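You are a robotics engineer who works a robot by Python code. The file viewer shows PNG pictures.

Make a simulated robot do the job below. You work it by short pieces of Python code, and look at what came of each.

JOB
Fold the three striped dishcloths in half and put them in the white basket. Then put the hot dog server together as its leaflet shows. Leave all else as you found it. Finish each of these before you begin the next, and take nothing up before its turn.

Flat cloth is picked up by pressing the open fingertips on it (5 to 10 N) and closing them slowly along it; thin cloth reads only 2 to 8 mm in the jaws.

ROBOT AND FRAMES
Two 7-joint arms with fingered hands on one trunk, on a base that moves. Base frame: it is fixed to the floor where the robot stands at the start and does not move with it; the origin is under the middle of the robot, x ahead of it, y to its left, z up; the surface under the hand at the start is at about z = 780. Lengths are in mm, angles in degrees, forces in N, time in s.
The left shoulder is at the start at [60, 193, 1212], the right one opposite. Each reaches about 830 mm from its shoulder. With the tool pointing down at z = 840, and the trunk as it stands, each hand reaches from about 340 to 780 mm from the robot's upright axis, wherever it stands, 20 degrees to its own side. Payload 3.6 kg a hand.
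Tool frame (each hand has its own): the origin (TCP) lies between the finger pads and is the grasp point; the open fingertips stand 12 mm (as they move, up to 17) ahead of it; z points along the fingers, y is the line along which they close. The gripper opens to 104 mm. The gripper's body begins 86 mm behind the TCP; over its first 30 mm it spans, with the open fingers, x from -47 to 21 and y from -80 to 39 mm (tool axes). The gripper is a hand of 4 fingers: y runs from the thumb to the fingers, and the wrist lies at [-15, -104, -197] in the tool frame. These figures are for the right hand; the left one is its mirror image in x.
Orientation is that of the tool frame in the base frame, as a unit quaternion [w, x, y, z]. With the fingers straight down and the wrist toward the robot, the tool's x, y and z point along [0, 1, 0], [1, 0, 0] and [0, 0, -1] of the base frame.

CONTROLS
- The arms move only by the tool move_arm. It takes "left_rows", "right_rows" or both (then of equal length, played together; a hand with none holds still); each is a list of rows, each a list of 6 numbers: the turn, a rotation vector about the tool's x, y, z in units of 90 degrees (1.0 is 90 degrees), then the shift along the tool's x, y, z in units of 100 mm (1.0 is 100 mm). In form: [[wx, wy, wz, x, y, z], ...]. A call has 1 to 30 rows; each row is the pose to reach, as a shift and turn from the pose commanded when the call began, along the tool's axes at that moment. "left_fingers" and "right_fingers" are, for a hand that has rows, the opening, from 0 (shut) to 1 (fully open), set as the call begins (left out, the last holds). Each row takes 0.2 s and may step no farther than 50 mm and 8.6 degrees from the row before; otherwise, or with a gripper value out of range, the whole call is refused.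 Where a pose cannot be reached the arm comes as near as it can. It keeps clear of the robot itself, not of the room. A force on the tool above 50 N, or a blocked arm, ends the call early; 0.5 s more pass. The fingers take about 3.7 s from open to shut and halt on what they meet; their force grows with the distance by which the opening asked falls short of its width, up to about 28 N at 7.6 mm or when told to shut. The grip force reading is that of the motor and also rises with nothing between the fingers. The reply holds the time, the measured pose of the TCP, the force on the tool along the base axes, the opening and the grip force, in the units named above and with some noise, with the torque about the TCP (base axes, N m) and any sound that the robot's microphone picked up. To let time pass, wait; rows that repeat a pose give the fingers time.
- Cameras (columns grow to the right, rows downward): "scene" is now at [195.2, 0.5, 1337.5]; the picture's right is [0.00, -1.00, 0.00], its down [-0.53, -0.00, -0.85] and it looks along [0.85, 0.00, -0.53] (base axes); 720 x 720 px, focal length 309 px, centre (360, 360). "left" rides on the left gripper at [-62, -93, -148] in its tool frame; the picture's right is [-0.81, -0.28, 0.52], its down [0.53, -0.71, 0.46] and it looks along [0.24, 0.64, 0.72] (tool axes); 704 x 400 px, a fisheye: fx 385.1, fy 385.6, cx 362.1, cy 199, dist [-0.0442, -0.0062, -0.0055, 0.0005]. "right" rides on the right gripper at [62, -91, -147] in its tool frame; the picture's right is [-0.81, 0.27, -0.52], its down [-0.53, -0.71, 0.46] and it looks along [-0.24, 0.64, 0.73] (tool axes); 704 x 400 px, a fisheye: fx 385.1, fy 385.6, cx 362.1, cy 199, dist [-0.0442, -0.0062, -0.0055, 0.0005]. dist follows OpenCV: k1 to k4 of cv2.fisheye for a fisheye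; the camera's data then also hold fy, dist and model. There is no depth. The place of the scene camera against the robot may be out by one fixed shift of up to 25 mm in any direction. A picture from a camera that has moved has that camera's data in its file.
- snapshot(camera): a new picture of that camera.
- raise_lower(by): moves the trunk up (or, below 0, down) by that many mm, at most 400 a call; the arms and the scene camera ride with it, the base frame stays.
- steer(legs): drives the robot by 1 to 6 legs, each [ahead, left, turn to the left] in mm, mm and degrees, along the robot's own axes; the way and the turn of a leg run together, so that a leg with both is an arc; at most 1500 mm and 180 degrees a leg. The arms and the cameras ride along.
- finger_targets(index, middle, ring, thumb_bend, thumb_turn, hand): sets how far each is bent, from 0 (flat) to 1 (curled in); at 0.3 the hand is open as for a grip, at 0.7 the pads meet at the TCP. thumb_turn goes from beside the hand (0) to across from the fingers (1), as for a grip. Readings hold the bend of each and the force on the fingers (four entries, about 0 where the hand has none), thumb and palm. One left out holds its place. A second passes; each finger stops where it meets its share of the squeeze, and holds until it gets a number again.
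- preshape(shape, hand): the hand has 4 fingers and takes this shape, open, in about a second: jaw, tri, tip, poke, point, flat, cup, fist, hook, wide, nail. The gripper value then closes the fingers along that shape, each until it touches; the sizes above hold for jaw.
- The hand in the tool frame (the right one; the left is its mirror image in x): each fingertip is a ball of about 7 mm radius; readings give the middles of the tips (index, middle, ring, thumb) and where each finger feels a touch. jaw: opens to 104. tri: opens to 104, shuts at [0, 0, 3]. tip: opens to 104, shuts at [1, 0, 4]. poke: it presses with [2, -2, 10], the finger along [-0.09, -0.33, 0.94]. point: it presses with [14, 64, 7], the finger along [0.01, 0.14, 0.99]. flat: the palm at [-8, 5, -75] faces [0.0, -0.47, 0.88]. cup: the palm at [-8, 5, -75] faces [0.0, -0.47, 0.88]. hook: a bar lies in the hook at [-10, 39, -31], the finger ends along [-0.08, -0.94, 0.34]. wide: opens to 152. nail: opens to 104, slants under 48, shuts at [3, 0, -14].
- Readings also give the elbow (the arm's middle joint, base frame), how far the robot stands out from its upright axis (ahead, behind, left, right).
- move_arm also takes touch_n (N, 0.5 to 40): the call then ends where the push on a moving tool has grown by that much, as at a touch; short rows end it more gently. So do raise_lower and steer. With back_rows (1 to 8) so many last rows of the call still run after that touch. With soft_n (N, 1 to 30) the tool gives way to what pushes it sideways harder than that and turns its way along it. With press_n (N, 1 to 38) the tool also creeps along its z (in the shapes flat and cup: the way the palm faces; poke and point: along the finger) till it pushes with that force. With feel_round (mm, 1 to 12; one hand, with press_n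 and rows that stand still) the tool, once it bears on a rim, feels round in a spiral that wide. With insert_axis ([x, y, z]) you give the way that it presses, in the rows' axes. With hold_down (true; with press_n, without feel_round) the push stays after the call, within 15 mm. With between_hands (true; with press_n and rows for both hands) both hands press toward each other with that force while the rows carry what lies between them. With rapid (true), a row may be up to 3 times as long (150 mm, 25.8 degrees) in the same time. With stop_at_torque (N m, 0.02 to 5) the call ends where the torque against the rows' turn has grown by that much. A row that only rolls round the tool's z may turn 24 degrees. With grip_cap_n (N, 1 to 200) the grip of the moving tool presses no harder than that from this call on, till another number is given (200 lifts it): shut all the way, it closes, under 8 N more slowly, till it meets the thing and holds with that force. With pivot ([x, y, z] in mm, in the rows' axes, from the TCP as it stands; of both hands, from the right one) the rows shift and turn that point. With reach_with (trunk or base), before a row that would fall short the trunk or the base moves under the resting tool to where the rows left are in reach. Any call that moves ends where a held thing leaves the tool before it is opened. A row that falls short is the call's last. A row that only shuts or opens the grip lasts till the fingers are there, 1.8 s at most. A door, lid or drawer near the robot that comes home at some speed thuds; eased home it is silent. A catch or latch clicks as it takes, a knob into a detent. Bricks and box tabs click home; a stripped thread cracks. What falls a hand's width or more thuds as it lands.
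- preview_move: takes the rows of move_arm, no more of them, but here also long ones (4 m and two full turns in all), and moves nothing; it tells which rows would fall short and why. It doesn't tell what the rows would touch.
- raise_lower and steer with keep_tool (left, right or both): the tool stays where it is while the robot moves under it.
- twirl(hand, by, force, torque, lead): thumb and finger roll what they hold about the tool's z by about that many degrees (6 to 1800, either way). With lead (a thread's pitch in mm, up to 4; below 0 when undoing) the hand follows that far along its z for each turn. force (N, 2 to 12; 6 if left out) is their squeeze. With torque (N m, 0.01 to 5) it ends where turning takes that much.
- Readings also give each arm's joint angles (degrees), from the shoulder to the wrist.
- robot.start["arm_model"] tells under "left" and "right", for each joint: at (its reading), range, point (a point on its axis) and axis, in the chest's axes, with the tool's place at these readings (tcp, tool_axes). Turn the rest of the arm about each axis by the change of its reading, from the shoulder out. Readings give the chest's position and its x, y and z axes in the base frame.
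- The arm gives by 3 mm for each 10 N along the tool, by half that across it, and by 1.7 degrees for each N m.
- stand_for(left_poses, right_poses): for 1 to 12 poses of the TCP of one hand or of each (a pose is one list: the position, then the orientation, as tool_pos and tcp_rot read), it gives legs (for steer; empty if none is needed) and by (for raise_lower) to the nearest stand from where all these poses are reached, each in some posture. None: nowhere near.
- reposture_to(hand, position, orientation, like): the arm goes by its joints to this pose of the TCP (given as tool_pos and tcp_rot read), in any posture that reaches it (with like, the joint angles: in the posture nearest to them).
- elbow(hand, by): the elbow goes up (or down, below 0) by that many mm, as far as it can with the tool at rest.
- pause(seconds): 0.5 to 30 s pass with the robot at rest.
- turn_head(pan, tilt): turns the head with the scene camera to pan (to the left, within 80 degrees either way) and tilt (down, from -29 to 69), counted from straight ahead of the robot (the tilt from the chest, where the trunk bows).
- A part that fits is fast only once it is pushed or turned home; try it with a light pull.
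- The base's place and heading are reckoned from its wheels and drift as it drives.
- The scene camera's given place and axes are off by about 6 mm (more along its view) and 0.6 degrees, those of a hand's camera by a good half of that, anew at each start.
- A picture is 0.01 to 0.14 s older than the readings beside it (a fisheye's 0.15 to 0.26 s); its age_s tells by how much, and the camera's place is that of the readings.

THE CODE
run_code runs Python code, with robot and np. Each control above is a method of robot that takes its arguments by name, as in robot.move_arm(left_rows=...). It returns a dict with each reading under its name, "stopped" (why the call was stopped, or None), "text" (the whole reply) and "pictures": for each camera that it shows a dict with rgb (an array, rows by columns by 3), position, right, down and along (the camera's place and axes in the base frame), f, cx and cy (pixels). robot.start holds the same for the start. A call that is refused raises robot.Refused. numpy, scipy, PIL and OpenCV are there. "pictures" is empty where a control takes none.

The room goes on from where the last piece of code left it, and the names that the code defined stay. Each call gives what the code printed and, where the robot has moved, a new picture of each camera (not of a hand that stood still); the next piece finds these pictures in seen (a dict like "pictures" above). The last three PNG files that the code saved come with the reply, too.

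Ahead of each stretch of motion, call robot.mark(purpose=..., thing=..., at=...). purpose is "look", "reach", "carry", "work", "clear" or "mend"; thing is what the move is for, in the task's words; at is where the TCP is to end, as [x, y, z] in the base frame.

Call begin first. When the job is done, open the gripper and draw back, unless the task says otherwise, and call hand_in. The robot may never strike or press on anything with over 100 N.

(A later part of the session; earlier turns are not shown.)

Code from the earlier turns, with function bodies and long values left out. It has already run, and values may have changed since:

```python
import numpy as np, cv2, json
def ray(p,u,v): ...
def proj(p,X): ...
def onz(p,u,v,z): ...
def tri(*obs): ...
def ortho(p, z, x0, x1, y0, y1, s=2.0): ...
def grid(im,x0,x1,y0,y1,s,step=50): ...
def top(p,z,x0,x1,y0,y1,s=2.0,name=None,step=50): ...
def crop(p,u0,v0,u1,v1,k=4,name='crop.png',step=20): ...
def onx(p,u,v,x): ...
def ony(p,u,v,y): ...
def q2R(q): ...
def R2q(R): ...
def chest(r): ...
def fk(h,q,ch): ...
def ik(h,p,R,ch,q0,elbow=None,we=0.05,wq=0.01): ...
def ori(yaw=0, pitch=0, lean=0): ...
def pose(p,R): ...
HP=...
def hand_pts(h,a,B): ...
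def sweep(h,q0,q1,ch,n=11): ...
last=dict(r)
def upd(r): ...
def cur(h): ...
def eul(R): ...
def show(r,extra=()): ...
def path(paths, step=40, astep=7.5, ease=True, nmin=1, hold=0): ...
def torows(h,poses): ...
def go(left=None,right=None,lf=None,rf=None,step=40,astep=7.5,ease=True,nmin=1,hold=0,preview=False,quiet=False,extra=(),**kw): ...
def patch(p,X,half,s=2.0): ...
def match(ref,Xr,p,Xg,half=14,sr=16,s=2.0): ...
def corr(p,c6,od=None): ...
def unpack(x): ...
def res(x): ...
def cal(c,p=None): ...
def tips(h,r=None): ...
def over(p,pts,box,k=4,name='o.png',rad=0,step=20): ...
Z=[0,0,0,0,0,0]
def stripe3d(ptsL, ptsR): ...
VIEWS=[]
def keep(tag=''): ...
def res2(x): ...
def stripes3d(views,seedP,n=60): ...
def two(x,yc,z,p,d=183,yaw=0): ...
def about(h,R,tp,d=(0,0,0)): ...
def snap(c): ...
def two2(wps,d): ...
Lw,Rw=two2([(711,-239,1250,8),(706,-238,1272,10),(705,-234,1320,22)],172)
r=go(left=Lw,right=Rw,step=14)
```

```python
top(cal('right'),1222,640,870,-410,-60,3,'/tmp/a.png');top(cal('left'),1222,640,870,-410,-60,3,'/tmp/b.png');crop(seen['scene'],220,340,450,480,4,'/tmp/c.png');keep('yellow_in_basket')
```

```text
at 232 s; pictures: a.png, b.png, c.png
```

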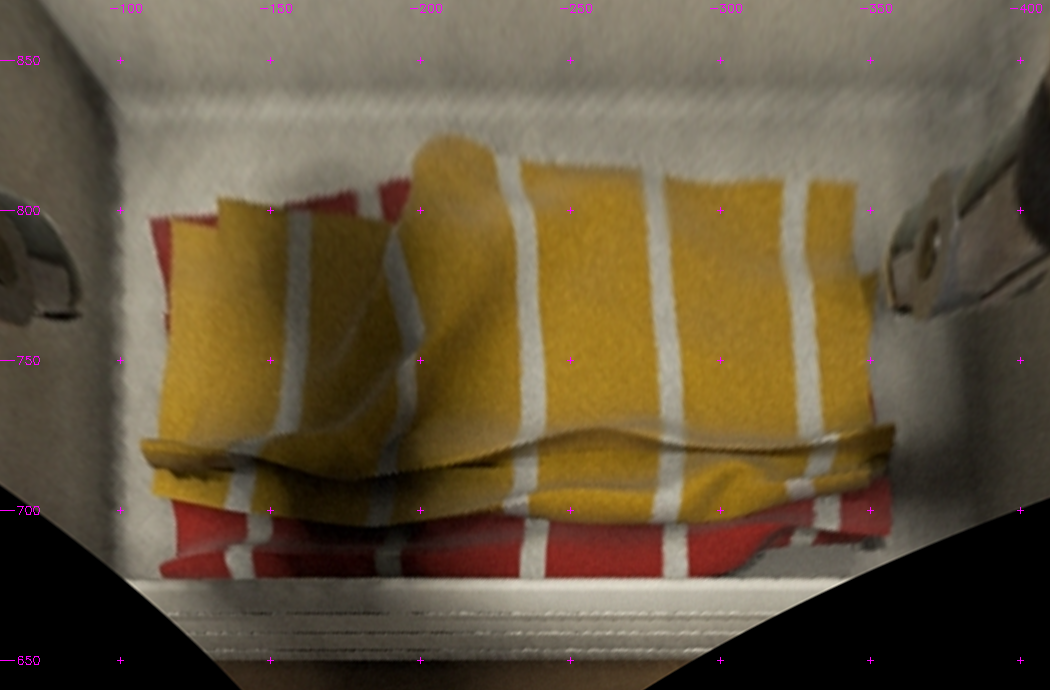

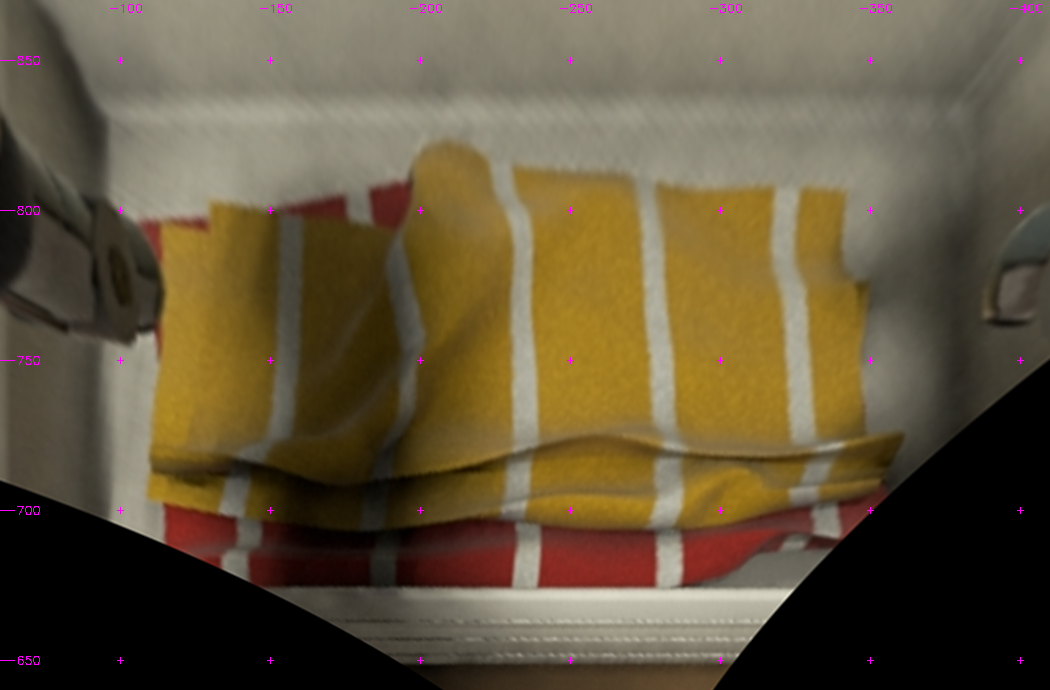

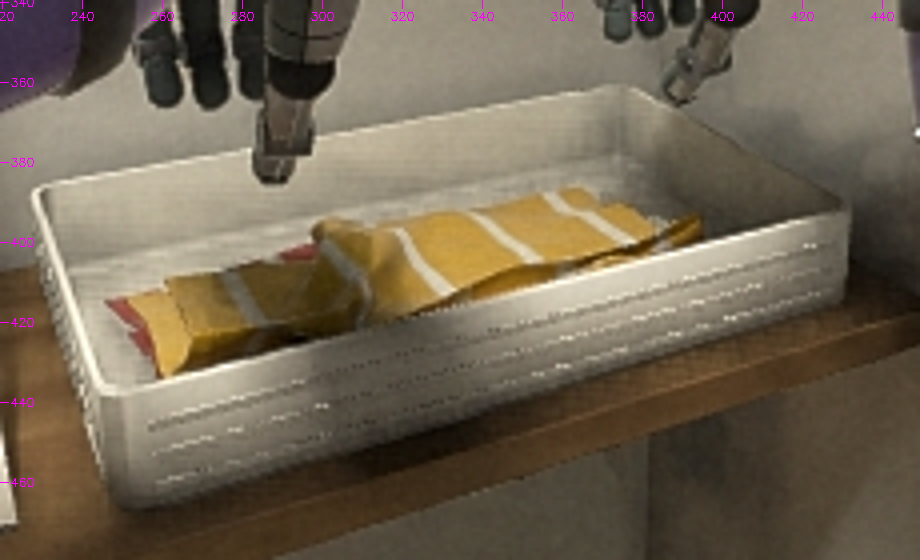

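```python
def view(tag): return [v for v in VIEWS if v[0]==tag][-1]
V=view('table_free_1')[1]
top(cal('scene',V['scene']),782,270,620,-450,-120,3,'/tmp/a.png');None
```

```text
at 232 s; pictures: a.png
```

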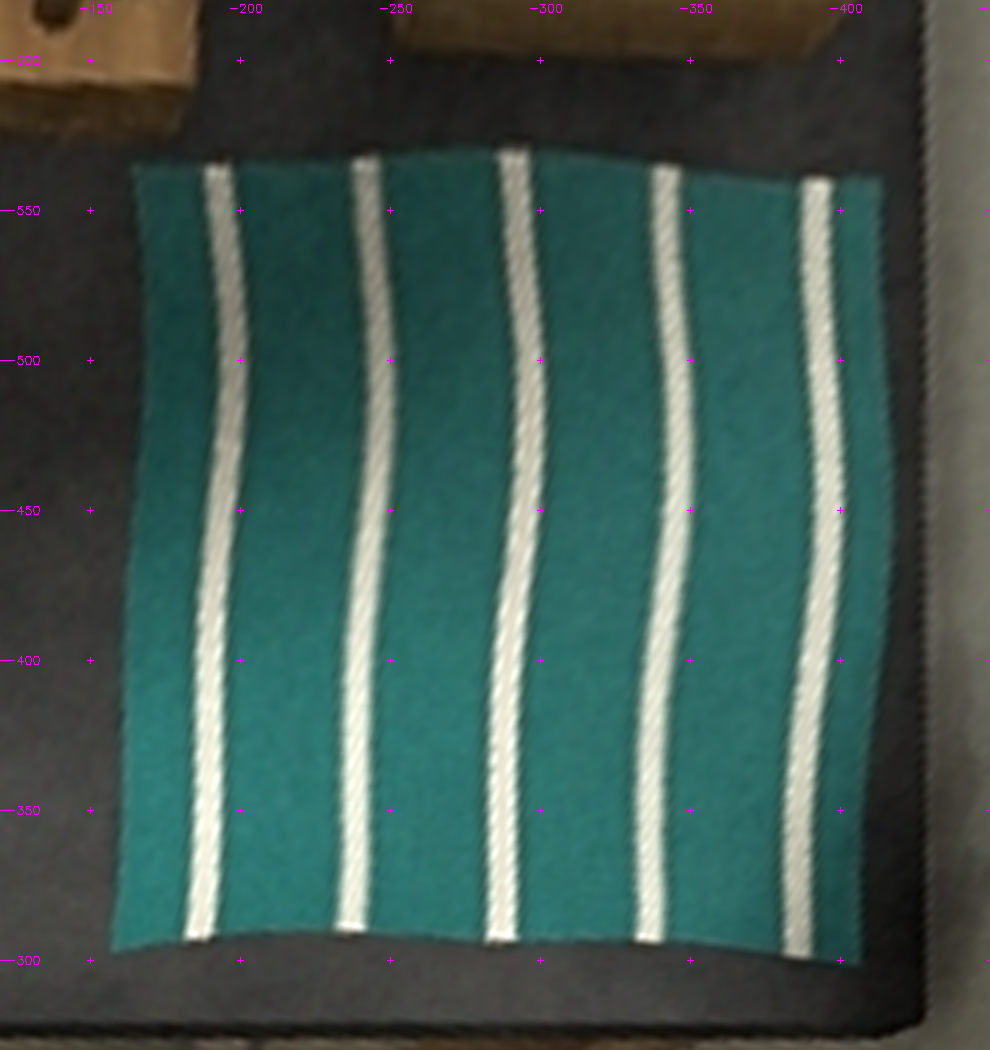

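```python
robot.mark(purpose='reach',thing='teal dishcloth',at=[435,-278,830])
r=upd(robot.steer(legs=[[-135,0,0]]))
r=upd(robot.turn_head(pan=-25,tilt=58));show(r)
def twoL(x,yc,z,p,l,d=167): return ((x,yc+d/2,z),ori(0,p,l)),((x,yc-d/2,z),ori(0,p,l))
a=[twoL(520,-238,1230,20,1,172),twoL(460,-258,1020,8,3,170),twoL(437,-276,880,2,4),twoL(435,-278.5,830,0.9,4)]
Lw=[x[0] for x in a];Rw=[x[1] for x in a]
go(left=Lw,right=Rw,step=36,preview=True)
q=np.array(last['right_joint angles']);ch=chest(last)
out=path({'left':Lw,'right':Rw},36,7.5,True,1,0)
for p,R in out['right']:
    q,e1,e2,pts=ik('right',p,R,ch,q)
    P=hand_pts('right',p,R)
    print(np.round(p),np.round(q),np.round(pts[3]),np.round(pts[5]),round(e1,1),round((P[:,1]-HP[:,3]).min()))
```

```text
t 234.9 stopped None | base [25.5, 7.6, -0.7] chest [10.2, 4.3, 1313.2] out [590.0, 260.0, 260.0, 410.0]
  left [569.3, -147.2, 1320.3] ypl [ 0.2 22.  -0.1] F [0.3, -0.4, 0.3] w 28.8 g 0.1 elb [319.0, 142.0, 1421.0] q [118, -4, -88, 73, 52, -85, 79]
  right [569.0, -318.6, 1319.9] ypl [-0.1 21.8  0.1] F [0.0, 0.2, -0.5] w 28.6 g 0.0 elb [278.0, -344.0, 1202.0] q [68, 30, 0, 101, 30, -102, 5]
16 rows: every row is in reach
left fingertips at the last pose, as now bent (base frame): [[456.0, -200.0, 826.0], [456.0, -184.0, 825.0], [456.0, -167.0, 827.0], [413.0, -194.0, 826.0]]
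right fingertips at the last pose, as now bent (base frame): [[456.0, -357.0, 826.0], [456.0, -374.0, 827.0], [456.0, -391.0, 831.0], [413.0, -363.0, 827.0]]
[ 559. -319. 1304.] [  64.   30.    2.  105.   31. -102.    5.] [ 269. -347. 1186.] [ 389. -333. 1449.] 0.0 -388
[ 541. -321. 1274.] [  57.   30.    5.  111.   32. -102.    6.] [ 251. -350. 1160.] [ 373. -335. 1421.] 0.0 -389
[ 526. -323. 1244.] [  50.   31.    8.  115.   32. -101.    5.] [ 230. -352. 1134.] [ 360. -336. 1393.] 0.0 -391
[ 513. -325. 1213.] [  44.   30.   10.  118.   32. -100.    5.] [ 209. -352. 1113.] [ 350. -337. 1365.] 0.0 -392
[ 502. -328. 1180.] [ 38.  30.  12. 120.  32. -98.   4.] [ 189. -350. 1095.] [ 344. -339. 1339.] 0.0 -394
[ 492. -331. 1148.] [ 33.  29.  13. 121.  31. -96.   3.] [ 167. -348. 1079.] [ 339. -340. 1311.] 0.0 -395
[ 482. -334. 1115.] [ 27.  28.  14. 122.  31. -94.   2.] [ 145. -344. 1065.] [ 335. -342. 1283.] 0.0 -397
[ 474. -337. 1081.] [ 22.  28.  15. 121.  30. -90.   0.] [ 124. -340. 1053.] [ 332. -345. 1254.] 0.0 -399
[ 466. -340. 1048.] [ 18.  27.  15. 120.  29. -87.  -1.] [ 105. -335. 1044.] [ 330. -347. 1225.] 0.0 -402
[ 459. -344. 1014.] [ 14.  26.  15. 118.  28. -84.  -3.] [  87. -330. 1037.] [ 329. -349. 1196.] 0.0 -404
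[ 452. -348.  981.] [ 11.  24.  15. 116.  27. -79.  -4.] [  71. -325. 1032.] [ 326. -352. 1166.] 0.0 -407
[ 445. -352.  947.] [  8.  24.  15. 113.  26. -75.  -6.] [  58. -320. 1028.] [ 325. -356. 1136.] 0.0 -411
[ 440. -356.  914.] [  6.  23.  15. 109.  25. -71.  -8.] [  49. -316. 1025.] [ 324. -359. 1105.] 0.0 -414
[ 437. -360.  880.] [  5.  22.  14. 104.  25. -66. -10.] [  45. -311. 1022.] [ 326. -361. 1074.] 0.0 -416
[ 435. -361.  845.] [  5.  21.  13.  98.  24. -61. -11.] [  44. -305. 1020.] [ 327. -363. 1041.] 0.0 -418
[ 435. -362.  830.] [  5.  20.  12.  95.  24. -59. -12.] [  45. -303. 1019.] [ 327. -363. 1026.] 0.0 -418
at 235 s; pictures: scene, right, left
```

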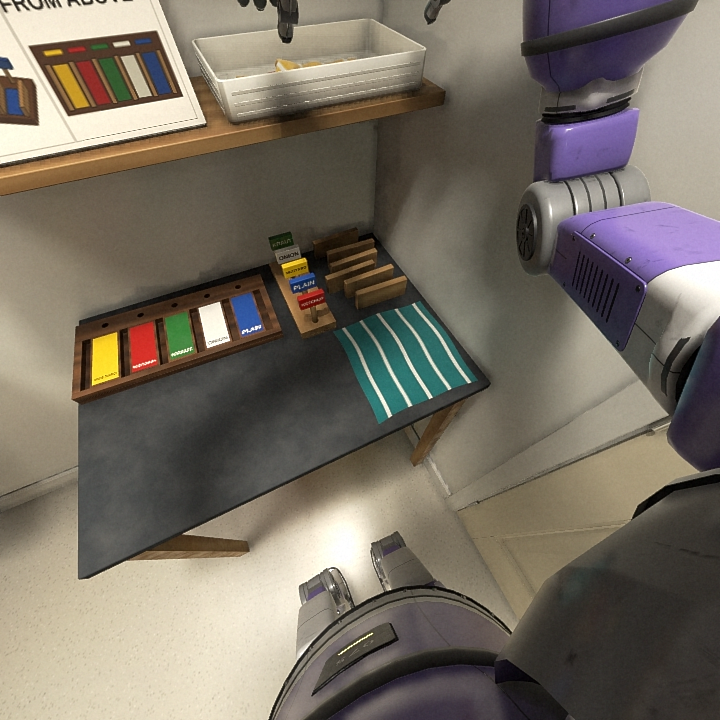

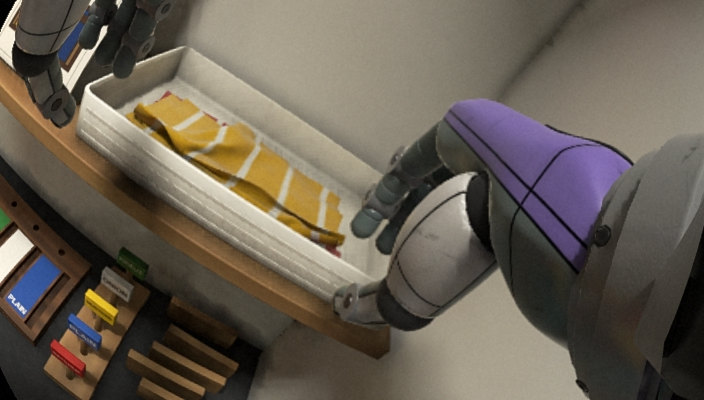

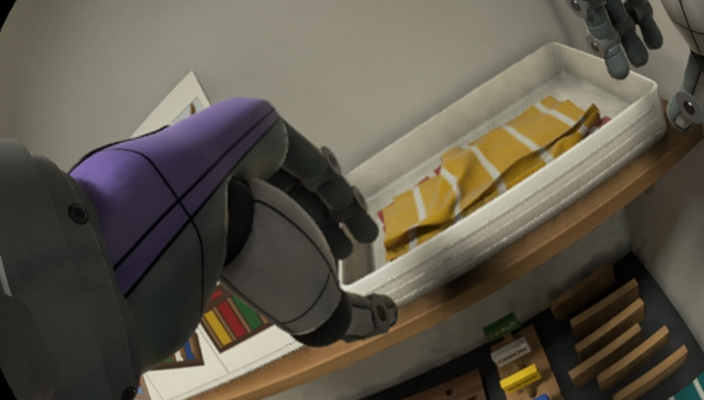

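```python
Sc=cal('scene');top(Sc,782,270,620,-450,-120,3,'/tmp/a.png');crop(seen['scene'],400,340,720,620,3,'/tmp/b.png')
keep('table_free_2')
V=view('table_free_1')[1];S1=cal('scene',V['scene'])
crop(V['scene'],420,420,720,640,3,'/tmp/c.png');None
```

```text
at 235 s; pictures: a.png, b.png, c.png
```

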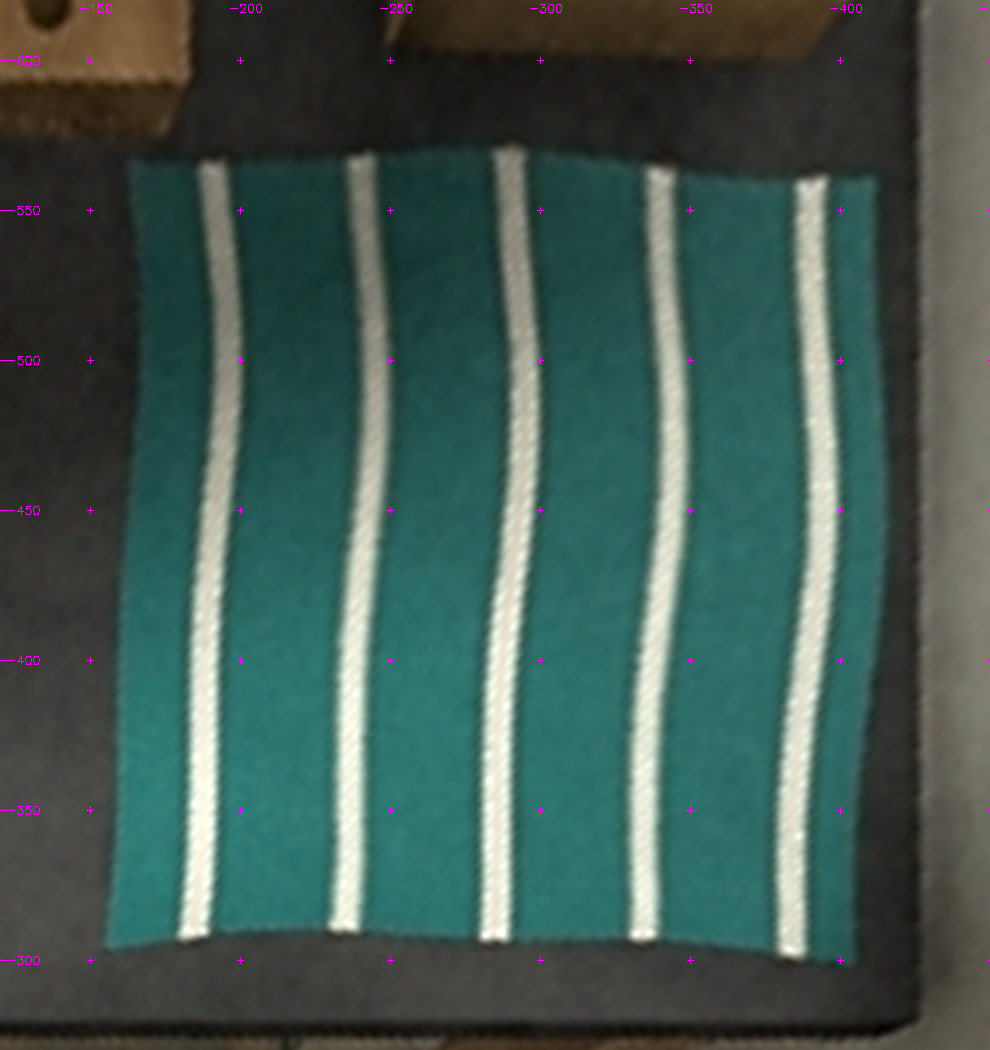

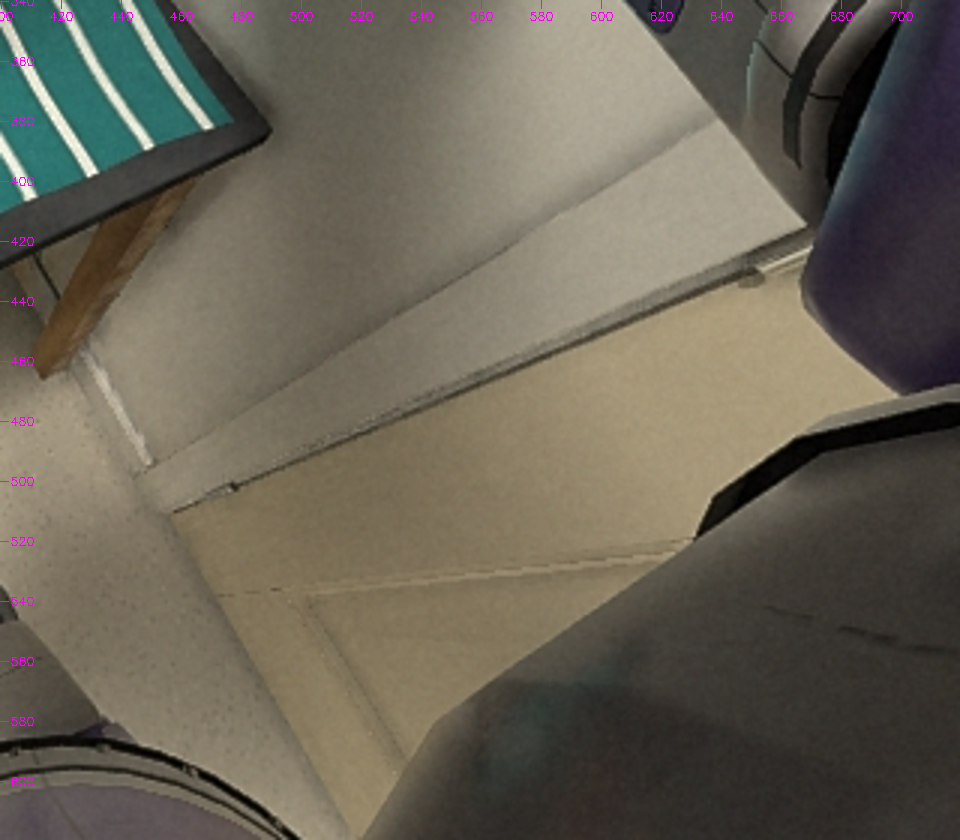

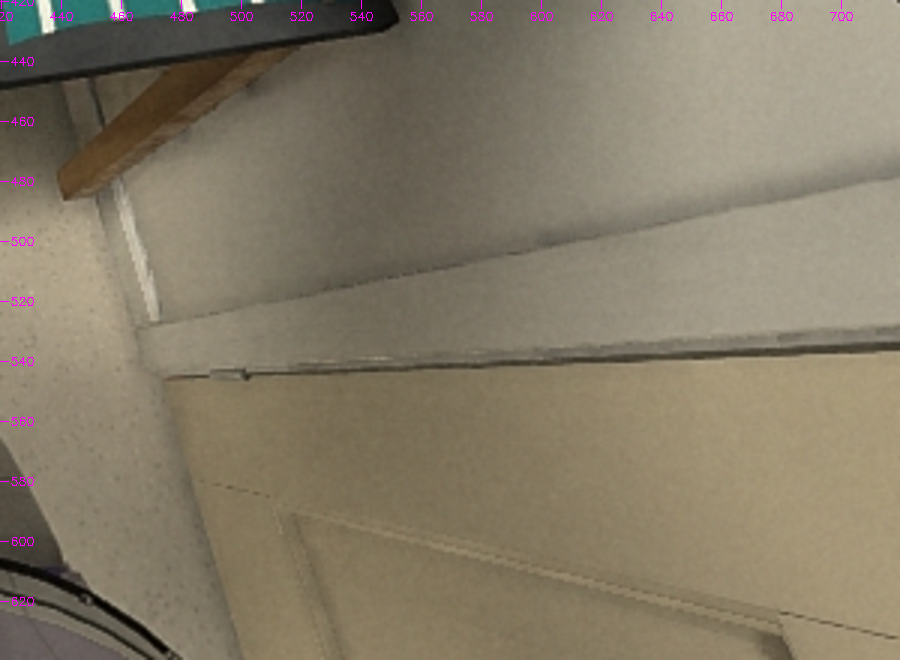

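```python
print(onz(Sc,444,498,0),onz(Sc,455,510,0),onz(S1,465,528,0),onz(S1,470,544,0))
robot.mark(purpose='reach',thing='teal dishcloth',at=[435,-275,830])
r=upd(robot.elbow(hand='right',by=-15));show(r)
a=[twoL(520,-236,1230,20,1,172),twoL(460,-255,1020,8,3,170),twoL(437,-273,880,2,4),twoL(435,-275.5,830,0.9,4)]
Lw=[x[0] for x in a];Rw=[x[1] for x in a]
if r['stands out'][3]<=400:
    r=go(left=Lw,right=Rw,step=34,lf=0.58,rf=0.58,extra=('fingertips',))
```

```text
[ 133.8 -422.9    0. ] [  76.3 -438.1    0. ] [ 133.7 -428.4    0. ] [  78.1 -429.8    0. ]
t 235.8 stopped None | base [25.5, 7.6, -0.7] chest [10.2, 4.2, 1313.2] out [590.0, 260.0, 260.0, 400.0]
  left [569.2, -147.3, 1320.3] ypl [ 0.2 22.  -0.1] F [0.1, -0.2, 0.0] w 28.8 g 0.1 elb [319.0, 142.0, 1421.0] q [118, -4, -88, 73, 52, -85, 79]
  right [568.9, -318.8, 1319.8] ypl [-0.1 21.8  0.2] F [0.0, 0.4, -0.6] w 28.6 g 0.3 elb [283.0, -333.0, 1199.0] q [68, 27, 3, 101, 28, -103, 2]
t 239.7 stopped None | base [25.5, 7.6, -0.7] chest [9.7, 4.3, 1313.6] out [480.0, 260.0, 260.0, 420.0]
  left [435.2, -191.3, 829.8] ypl [-0.4  1.1  4. ] F [0.2, -0.2, 0.6] w 59.1 g 0.0 elb [254.0, 104.0, 1111.0] q [56, -12, -94, 61, 12, -69, 93]
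      fingertips [[-5.8, 36.6, 4.0], [11.0, 36.4, 4.3], [28.0, 38.0, -0.8], [-0.1, -38.2, 2.9]]
  right [435.1, -359.2, 830.1] ypl [-0.2  1.1  3.9] F [0.1, 0.4, -0.2] w 59.4 g 0.1 elb [46.0, -291.0, 1015.0] q [6, 18, 14, 95, 23, -60, -14]
      fingertips [[5.9, 37.3, 3.4], [-11.1, 37.4, 4.5], [-28.0, 37.7, 0.7], [0.2, -38.4, 3.2]]
  * left joints allow a turn about the tool's z of [60.0, -20.0]
  * right joints allow a turn about the tool's z of [30.0, -130.0]
at 240 s; pictures: scene, right, left
```

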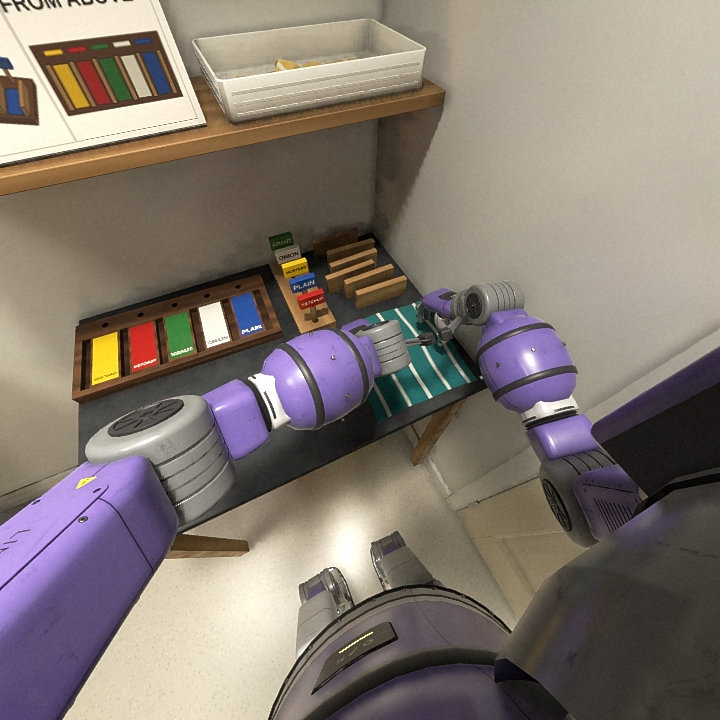

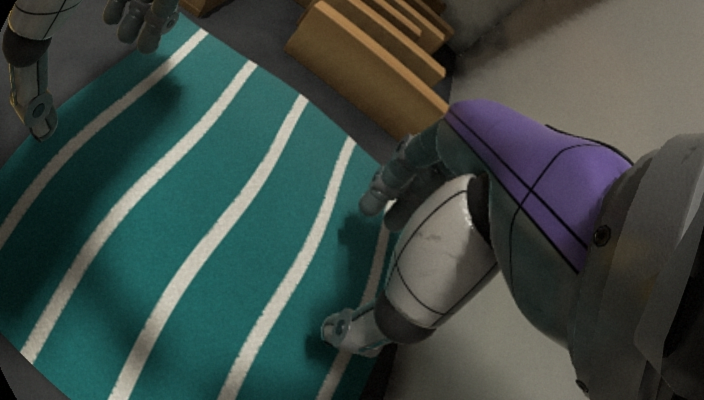

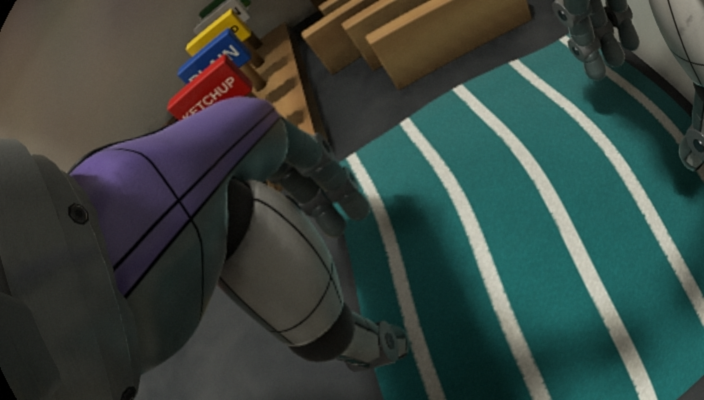

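```python
top(cal('right'),782,270,620,-450,-120,2.5,'/tmp/a.png');top(cal('left'),782,270,620,-450,-120,2.5,'/tmp/b.png')
print(tips('left'));print(tips('right'))
```

```text
[[ 471.8 -197.5  826.9]
 [ 471.7 -180.8  825.4]
 [ 473.4 -163.5  829.4]
 [ 397.1 -191.4  826.2]]
[[ 472.5 -353.6  827. ]
 [ 472.5 -370.7  827.1]
 [ 472.7 -387.3  832. ]
 [ 396.8 -359.1  826.1]]
at 240 s; pictures: a.png, b.png
```

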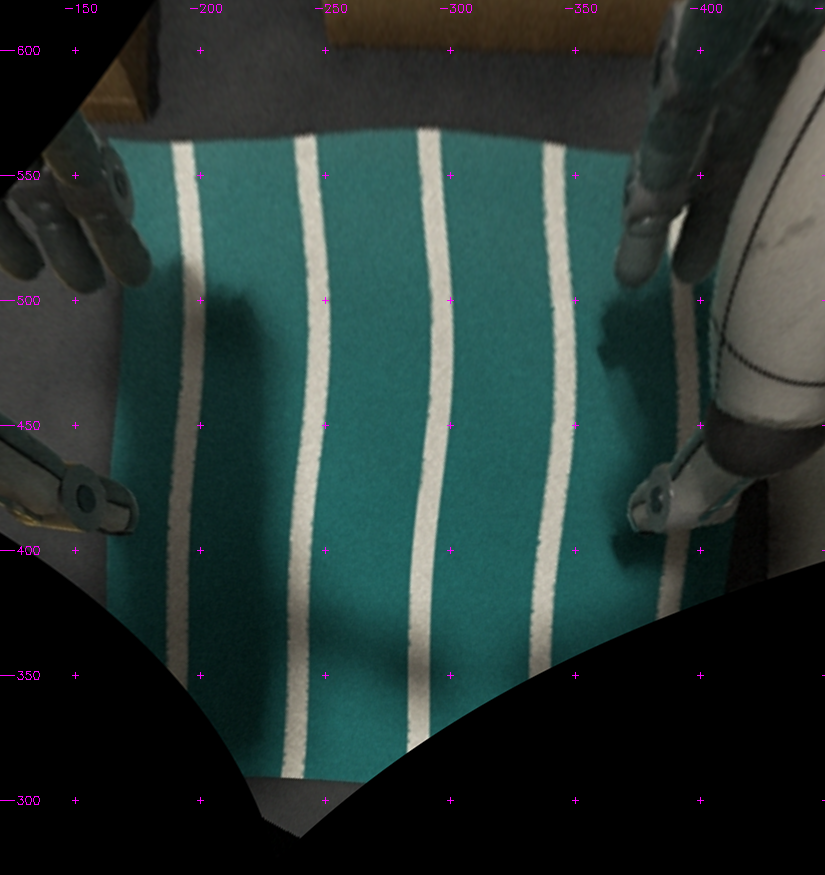

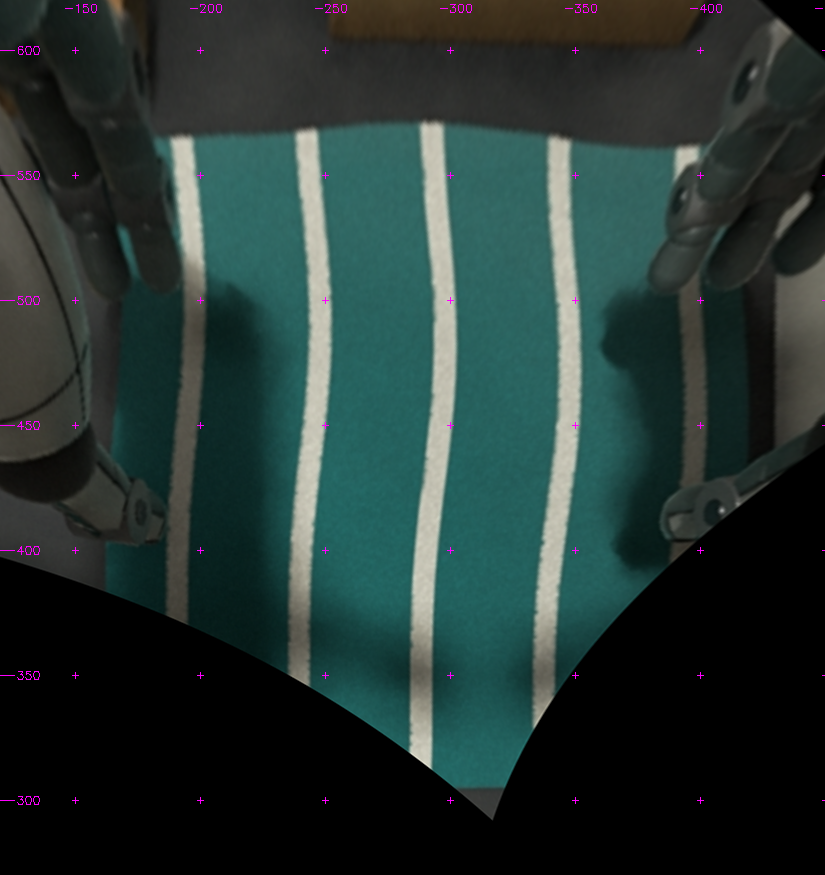

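```python
robot.mark(purpose='reach',thing='teal dishcloth',at=[435,-276,792])
r=go(left=[((435.5,-193,795),ori(0,0.8,4))],right=[((435,-360,795),ori(0,0.7,4))],step=14,extra=('moment',))
r=upd(robot.move_arm(left_rows=[Z]*5,right_rows=[Z]*5,press_n=7));show(r,('moment','finger forces'))
```

```text
t 240.9 stopped None | base [25.5, 7.6, -0.7] chest [10.2, 4.1, 1313.3] out [480.0, 260.0, 260.0, 420.0]
  left [435.4, -193.2, 794.8] ypl [0.2 0.7 3.6] F [-0.1, -0.2, 0.0] w 59.1 g 0.0 elb [234.0, 85.0, 1099.0] q [52, -15, -92, 50, 8, -63, 92]
      moment [0.02, -0.03, 0.01]
  right [435.1, -359.8, 794.6] ypl [0.4 0.5 4.2] F [0.0, 0.2, 0.1] w 59.4 g 0.1 elb [50.0, -288.0, 1014.0] q [6, 17, 13, 88, 23, -54, -17]
      moment [-0.03, 0.0, -0.02]
  * left joints allow a turn about the tool's z of [60.0, -10.0]
  * right joints allow a turn about the tool's z of [30.0, -100.0]
t 242.2 stopped None | base [25.5, 7.6, -0.7] chest [9.3, 4.9, 1313.3] out [480.0, 260.0, 260.0, 420.0]
  left [435.3, -193.4, 792.9] ypl [0.1 0.8 3.7] F [0.0, -0.1, 7.1] w 59.6 g 0.0 elb [232.0, 83.0, 1099.0] q [51, -16, -92, 49, 7, -62, 92]
      moment [0.09, -0.04, -0.02]
      finger forces [0.0, 0.0, 0.1, 0.2, 0.0, 0.1]
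  right [435.3, -359.6, 791.8] ypl [0.2 0.5 4.2] F [-0.2, 0.9, 6.6] w 59.6 g 0.1 elb [51.0, -287.0, 1014.0] q [6, 17, 13, 88, 23, -53, -17]
      moment [-0.04, 0.12, -0.04]
      finger forces [0.1, 0.1, 0.0, 0.1, 0.0, 0.0]
  * left_mean force [0.11, 0.18, 5.4]
  * right_mean force [-0.42, 0.62, 5.51]
  * left joints allow a turn about the tool's z of [60.0, -10.0]
  * right joints allow a turn about the tool's z of [30.0, -100.0]
at 242 s; pictures: scene, right, left
```

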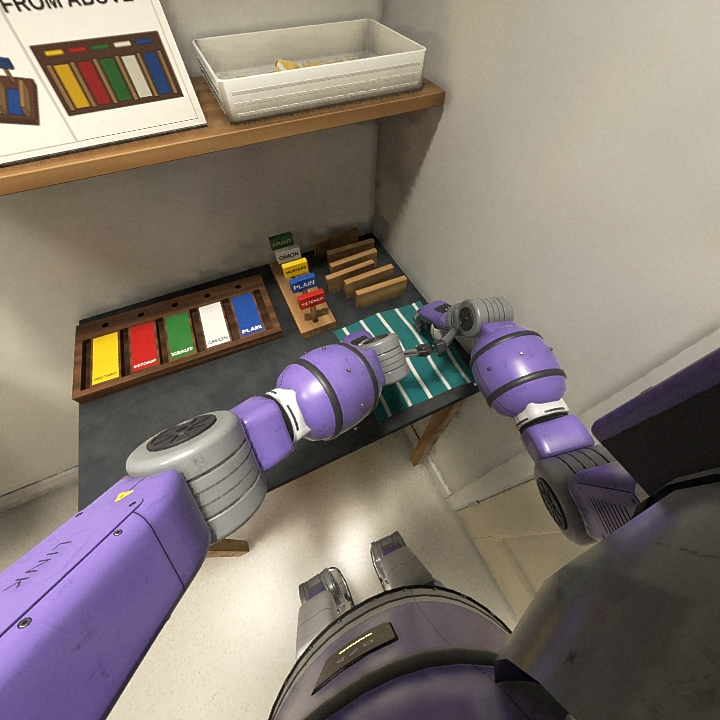

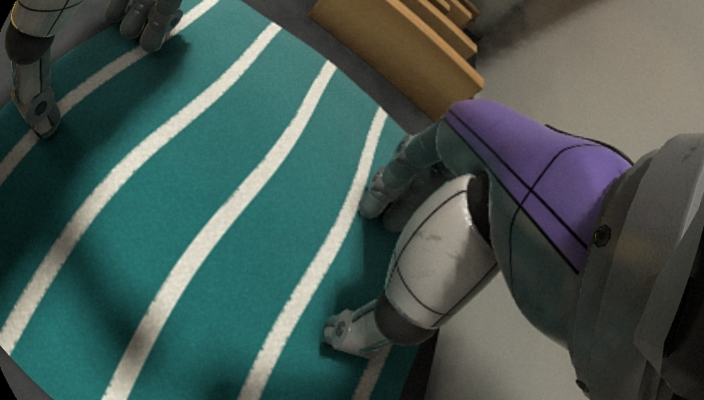

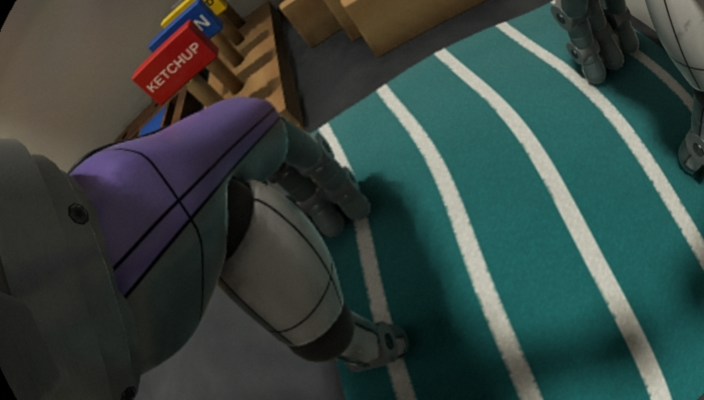

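```python
robot.mark(purpose='work',thing='teal dishcloth',at=[435,-276,792])
rr=[[0.2/90,0,0,0,0,0]]*4   # sign checked below
R0=cur('right')[1]
from scipy.spatial.transform import Rotation as Rot
t=eul(R0@Rot.from_rotvec([np.radians(0.2),0,0]).as_matrix());print(eul(R0),t)
if t[1]>eul(R0)[1]: rr=[[-0.2/90,0,0,0,0,0]]*4
r=upd(robot.move_arm(left_rows=[Z]*4,right_rows=rr,press_n=6,left_fingers=0,right_fingers=0,grip_cap_n=7.8))
show(r,('moment','fingertips'))
crop(snap('left'),300,180,500,360,5,'/tmp/a.png');crop(snap('right'),240,180,440,360,5,'/tmp/b.png');top(snap('right'),782,270,620,-450,-120,2.5,'/tmp/c.png');None
```

```text
[0.2 0.5 4.2] [0.2 0.3 4.2]
t 243.5 stopped None | base [25.5, 7.6, -0.7] chest [9.6, 4.7, 1313.3] out [480.0, 260.0, 260.0, 420.0]
  left [435.9, -193.5, 793.4] ypl [0.2 1.  3.7] F [-0.9, 0.2, 5.5] w 44.2 g 0.1 elb [232.0, 82.0, 1099.0] q [51, -16, -92, 49, 7, -62, 92]
      moment [0.09, -0.08, 0.03]
      fingertips [[-5.7, 20.7, 3.5], [11.3, 35.6, 3.6], [27.6, 18.9, 0.5], [-0.2, -30.8, 3.6]]
  right [436.6, -359.6, 792.2] ypl [0.2 0.6 4. ] F [2.0, 0.6, 4.2] w 46.8 g 0.0 elb [52.0, -288.0, 1014.0] q [7, 17, 13, 87, 23, -53, -17]
      moment [0.01, -0.12, -0.02]
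      fingertips [[5.4, 33.3, 4.4], [-10.9, 19.6, 4.4], [-28.1, 18.3, 0.7], [0.2, -38.4, 3.2]]
  * left_mean force [-0.28, 0.22, 6.4]
  * right_mean force [0.64, 0.82, 5.27]
  * right_touch [[10.3, 35.4, 11.5], None, None, None]
  * left joints allow a turn about the tool's z of [60.0, -10.0]
  * right joints allow a turn about the tool's z of [30.0, -100.0]
at 244 s; pictures: scene, right, left, a.png, b.png, c.png
```

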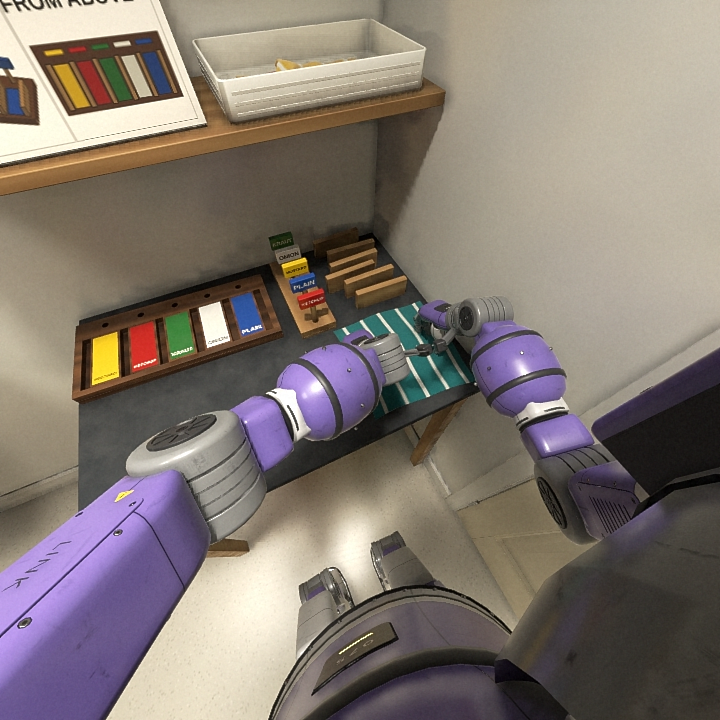

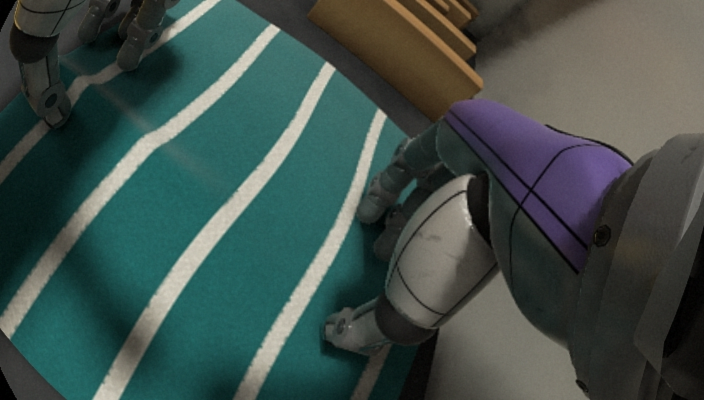

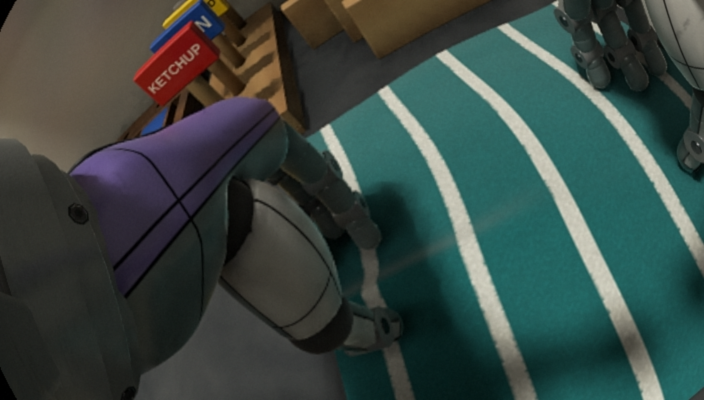

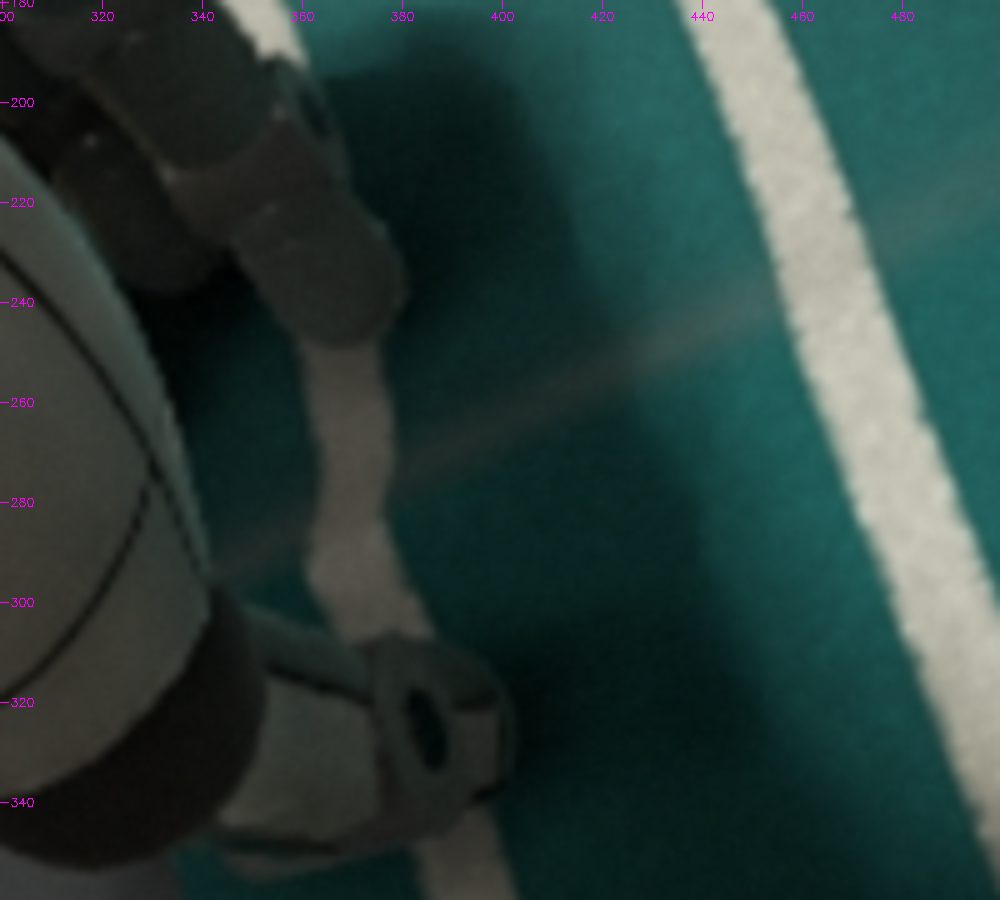

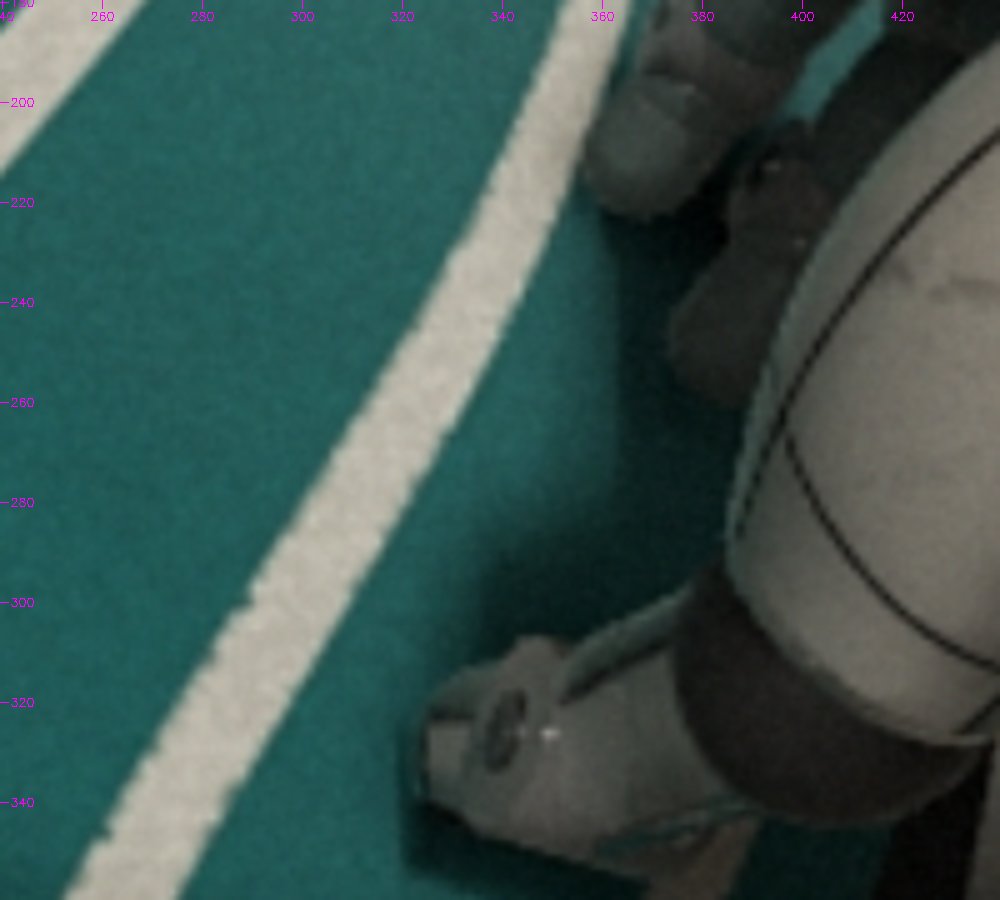

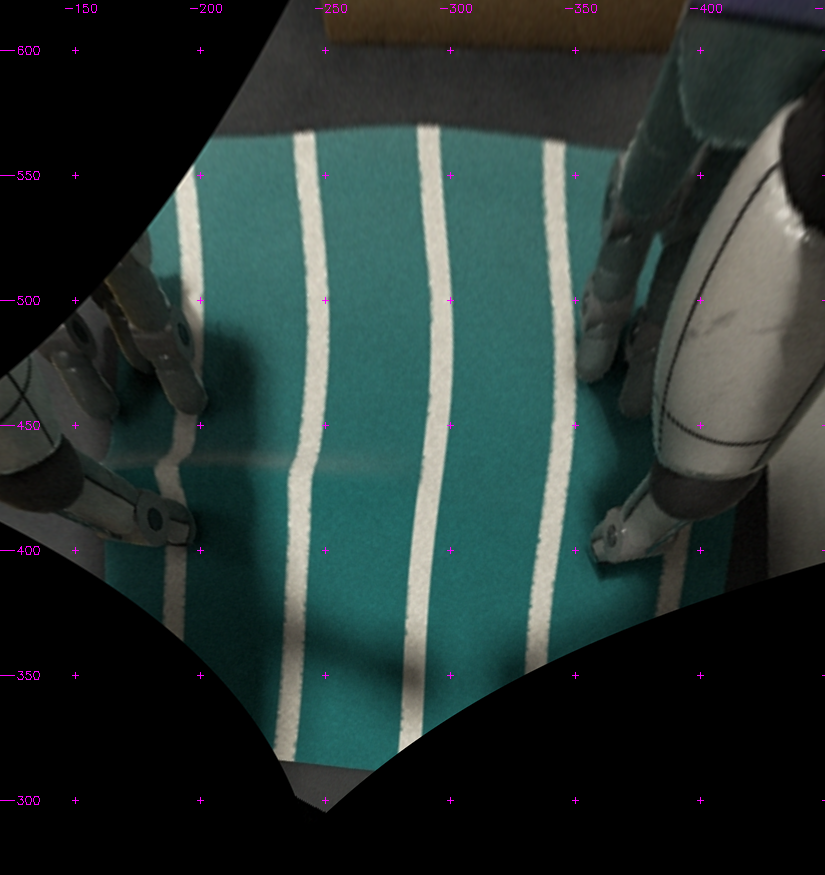

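```python
r=upd(robot.move_arm(left_rows=[Z]*6,right_rows=[Z]*6,press_n=5.5,left_fingers=0.17,right_fingers=0.17,grip_cap_n=18))
show(r,('moment','fingertips'))
crop(snap('left'),300,180,500,360,5,'/tmp/a.png');crop(snap('right'),240,180,440,360,5,'/tmp/b.png');top(snap('right'),782,270,620,-450,-120,2.5,'/tmp/c.png');None
```

```text
t 246.6 stopped None | base [25.5, 7.6, -0.7] chest [9.7, 4.7, 1313.3] out [480.0, 260.0, 260.0, 420.0]
  left [436.0, -192.7, 792.7] ypl [0.2 0.9 3.6] F [0.9, 0.8, 4.8] w 12.3 g 0.7 elb [232.0, 83.0, 1099.0] q [51, -16, -92, 49, 7, -62, 92]
      moment [-0.01, -0.02, 0.0]
      fingertips [[-5.9, 4.6, 4.4], [10.5, 24.9, 3.2], [27.2, 8.7, 0.2], [-0.7, -10.3, 2.0]]
  right [435.1, -359.8, 792.0] ypl [0.2 0.4 4. ] F [0.5, 0.7, 3.6] w 7.8 g 0.6 elb [51.0, -288.0, 1014.0] q [6, 17, 13, 88, 24, -53, -17]
      moment [0.0, -0.1, -0.03]
      fingertips [[5.7, 13.7, 3.7], [-10.6, -1.2, 3.6], [-28.1, 0.7, 1.0], [0.0, -13.7, 1.9]]
  * left_mean force [2.14, 1.0, 6.64]
  * right_mean force [1.26, 0.74, 6.44]
  * left joints allow a turn about the tool's z of [60.0, -10.0]
  * right joints allow a turn about the tool's z of [30.0, -100.0]
at 247 s; pictures: scene, right, left, a.png, b.png, c.png
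```

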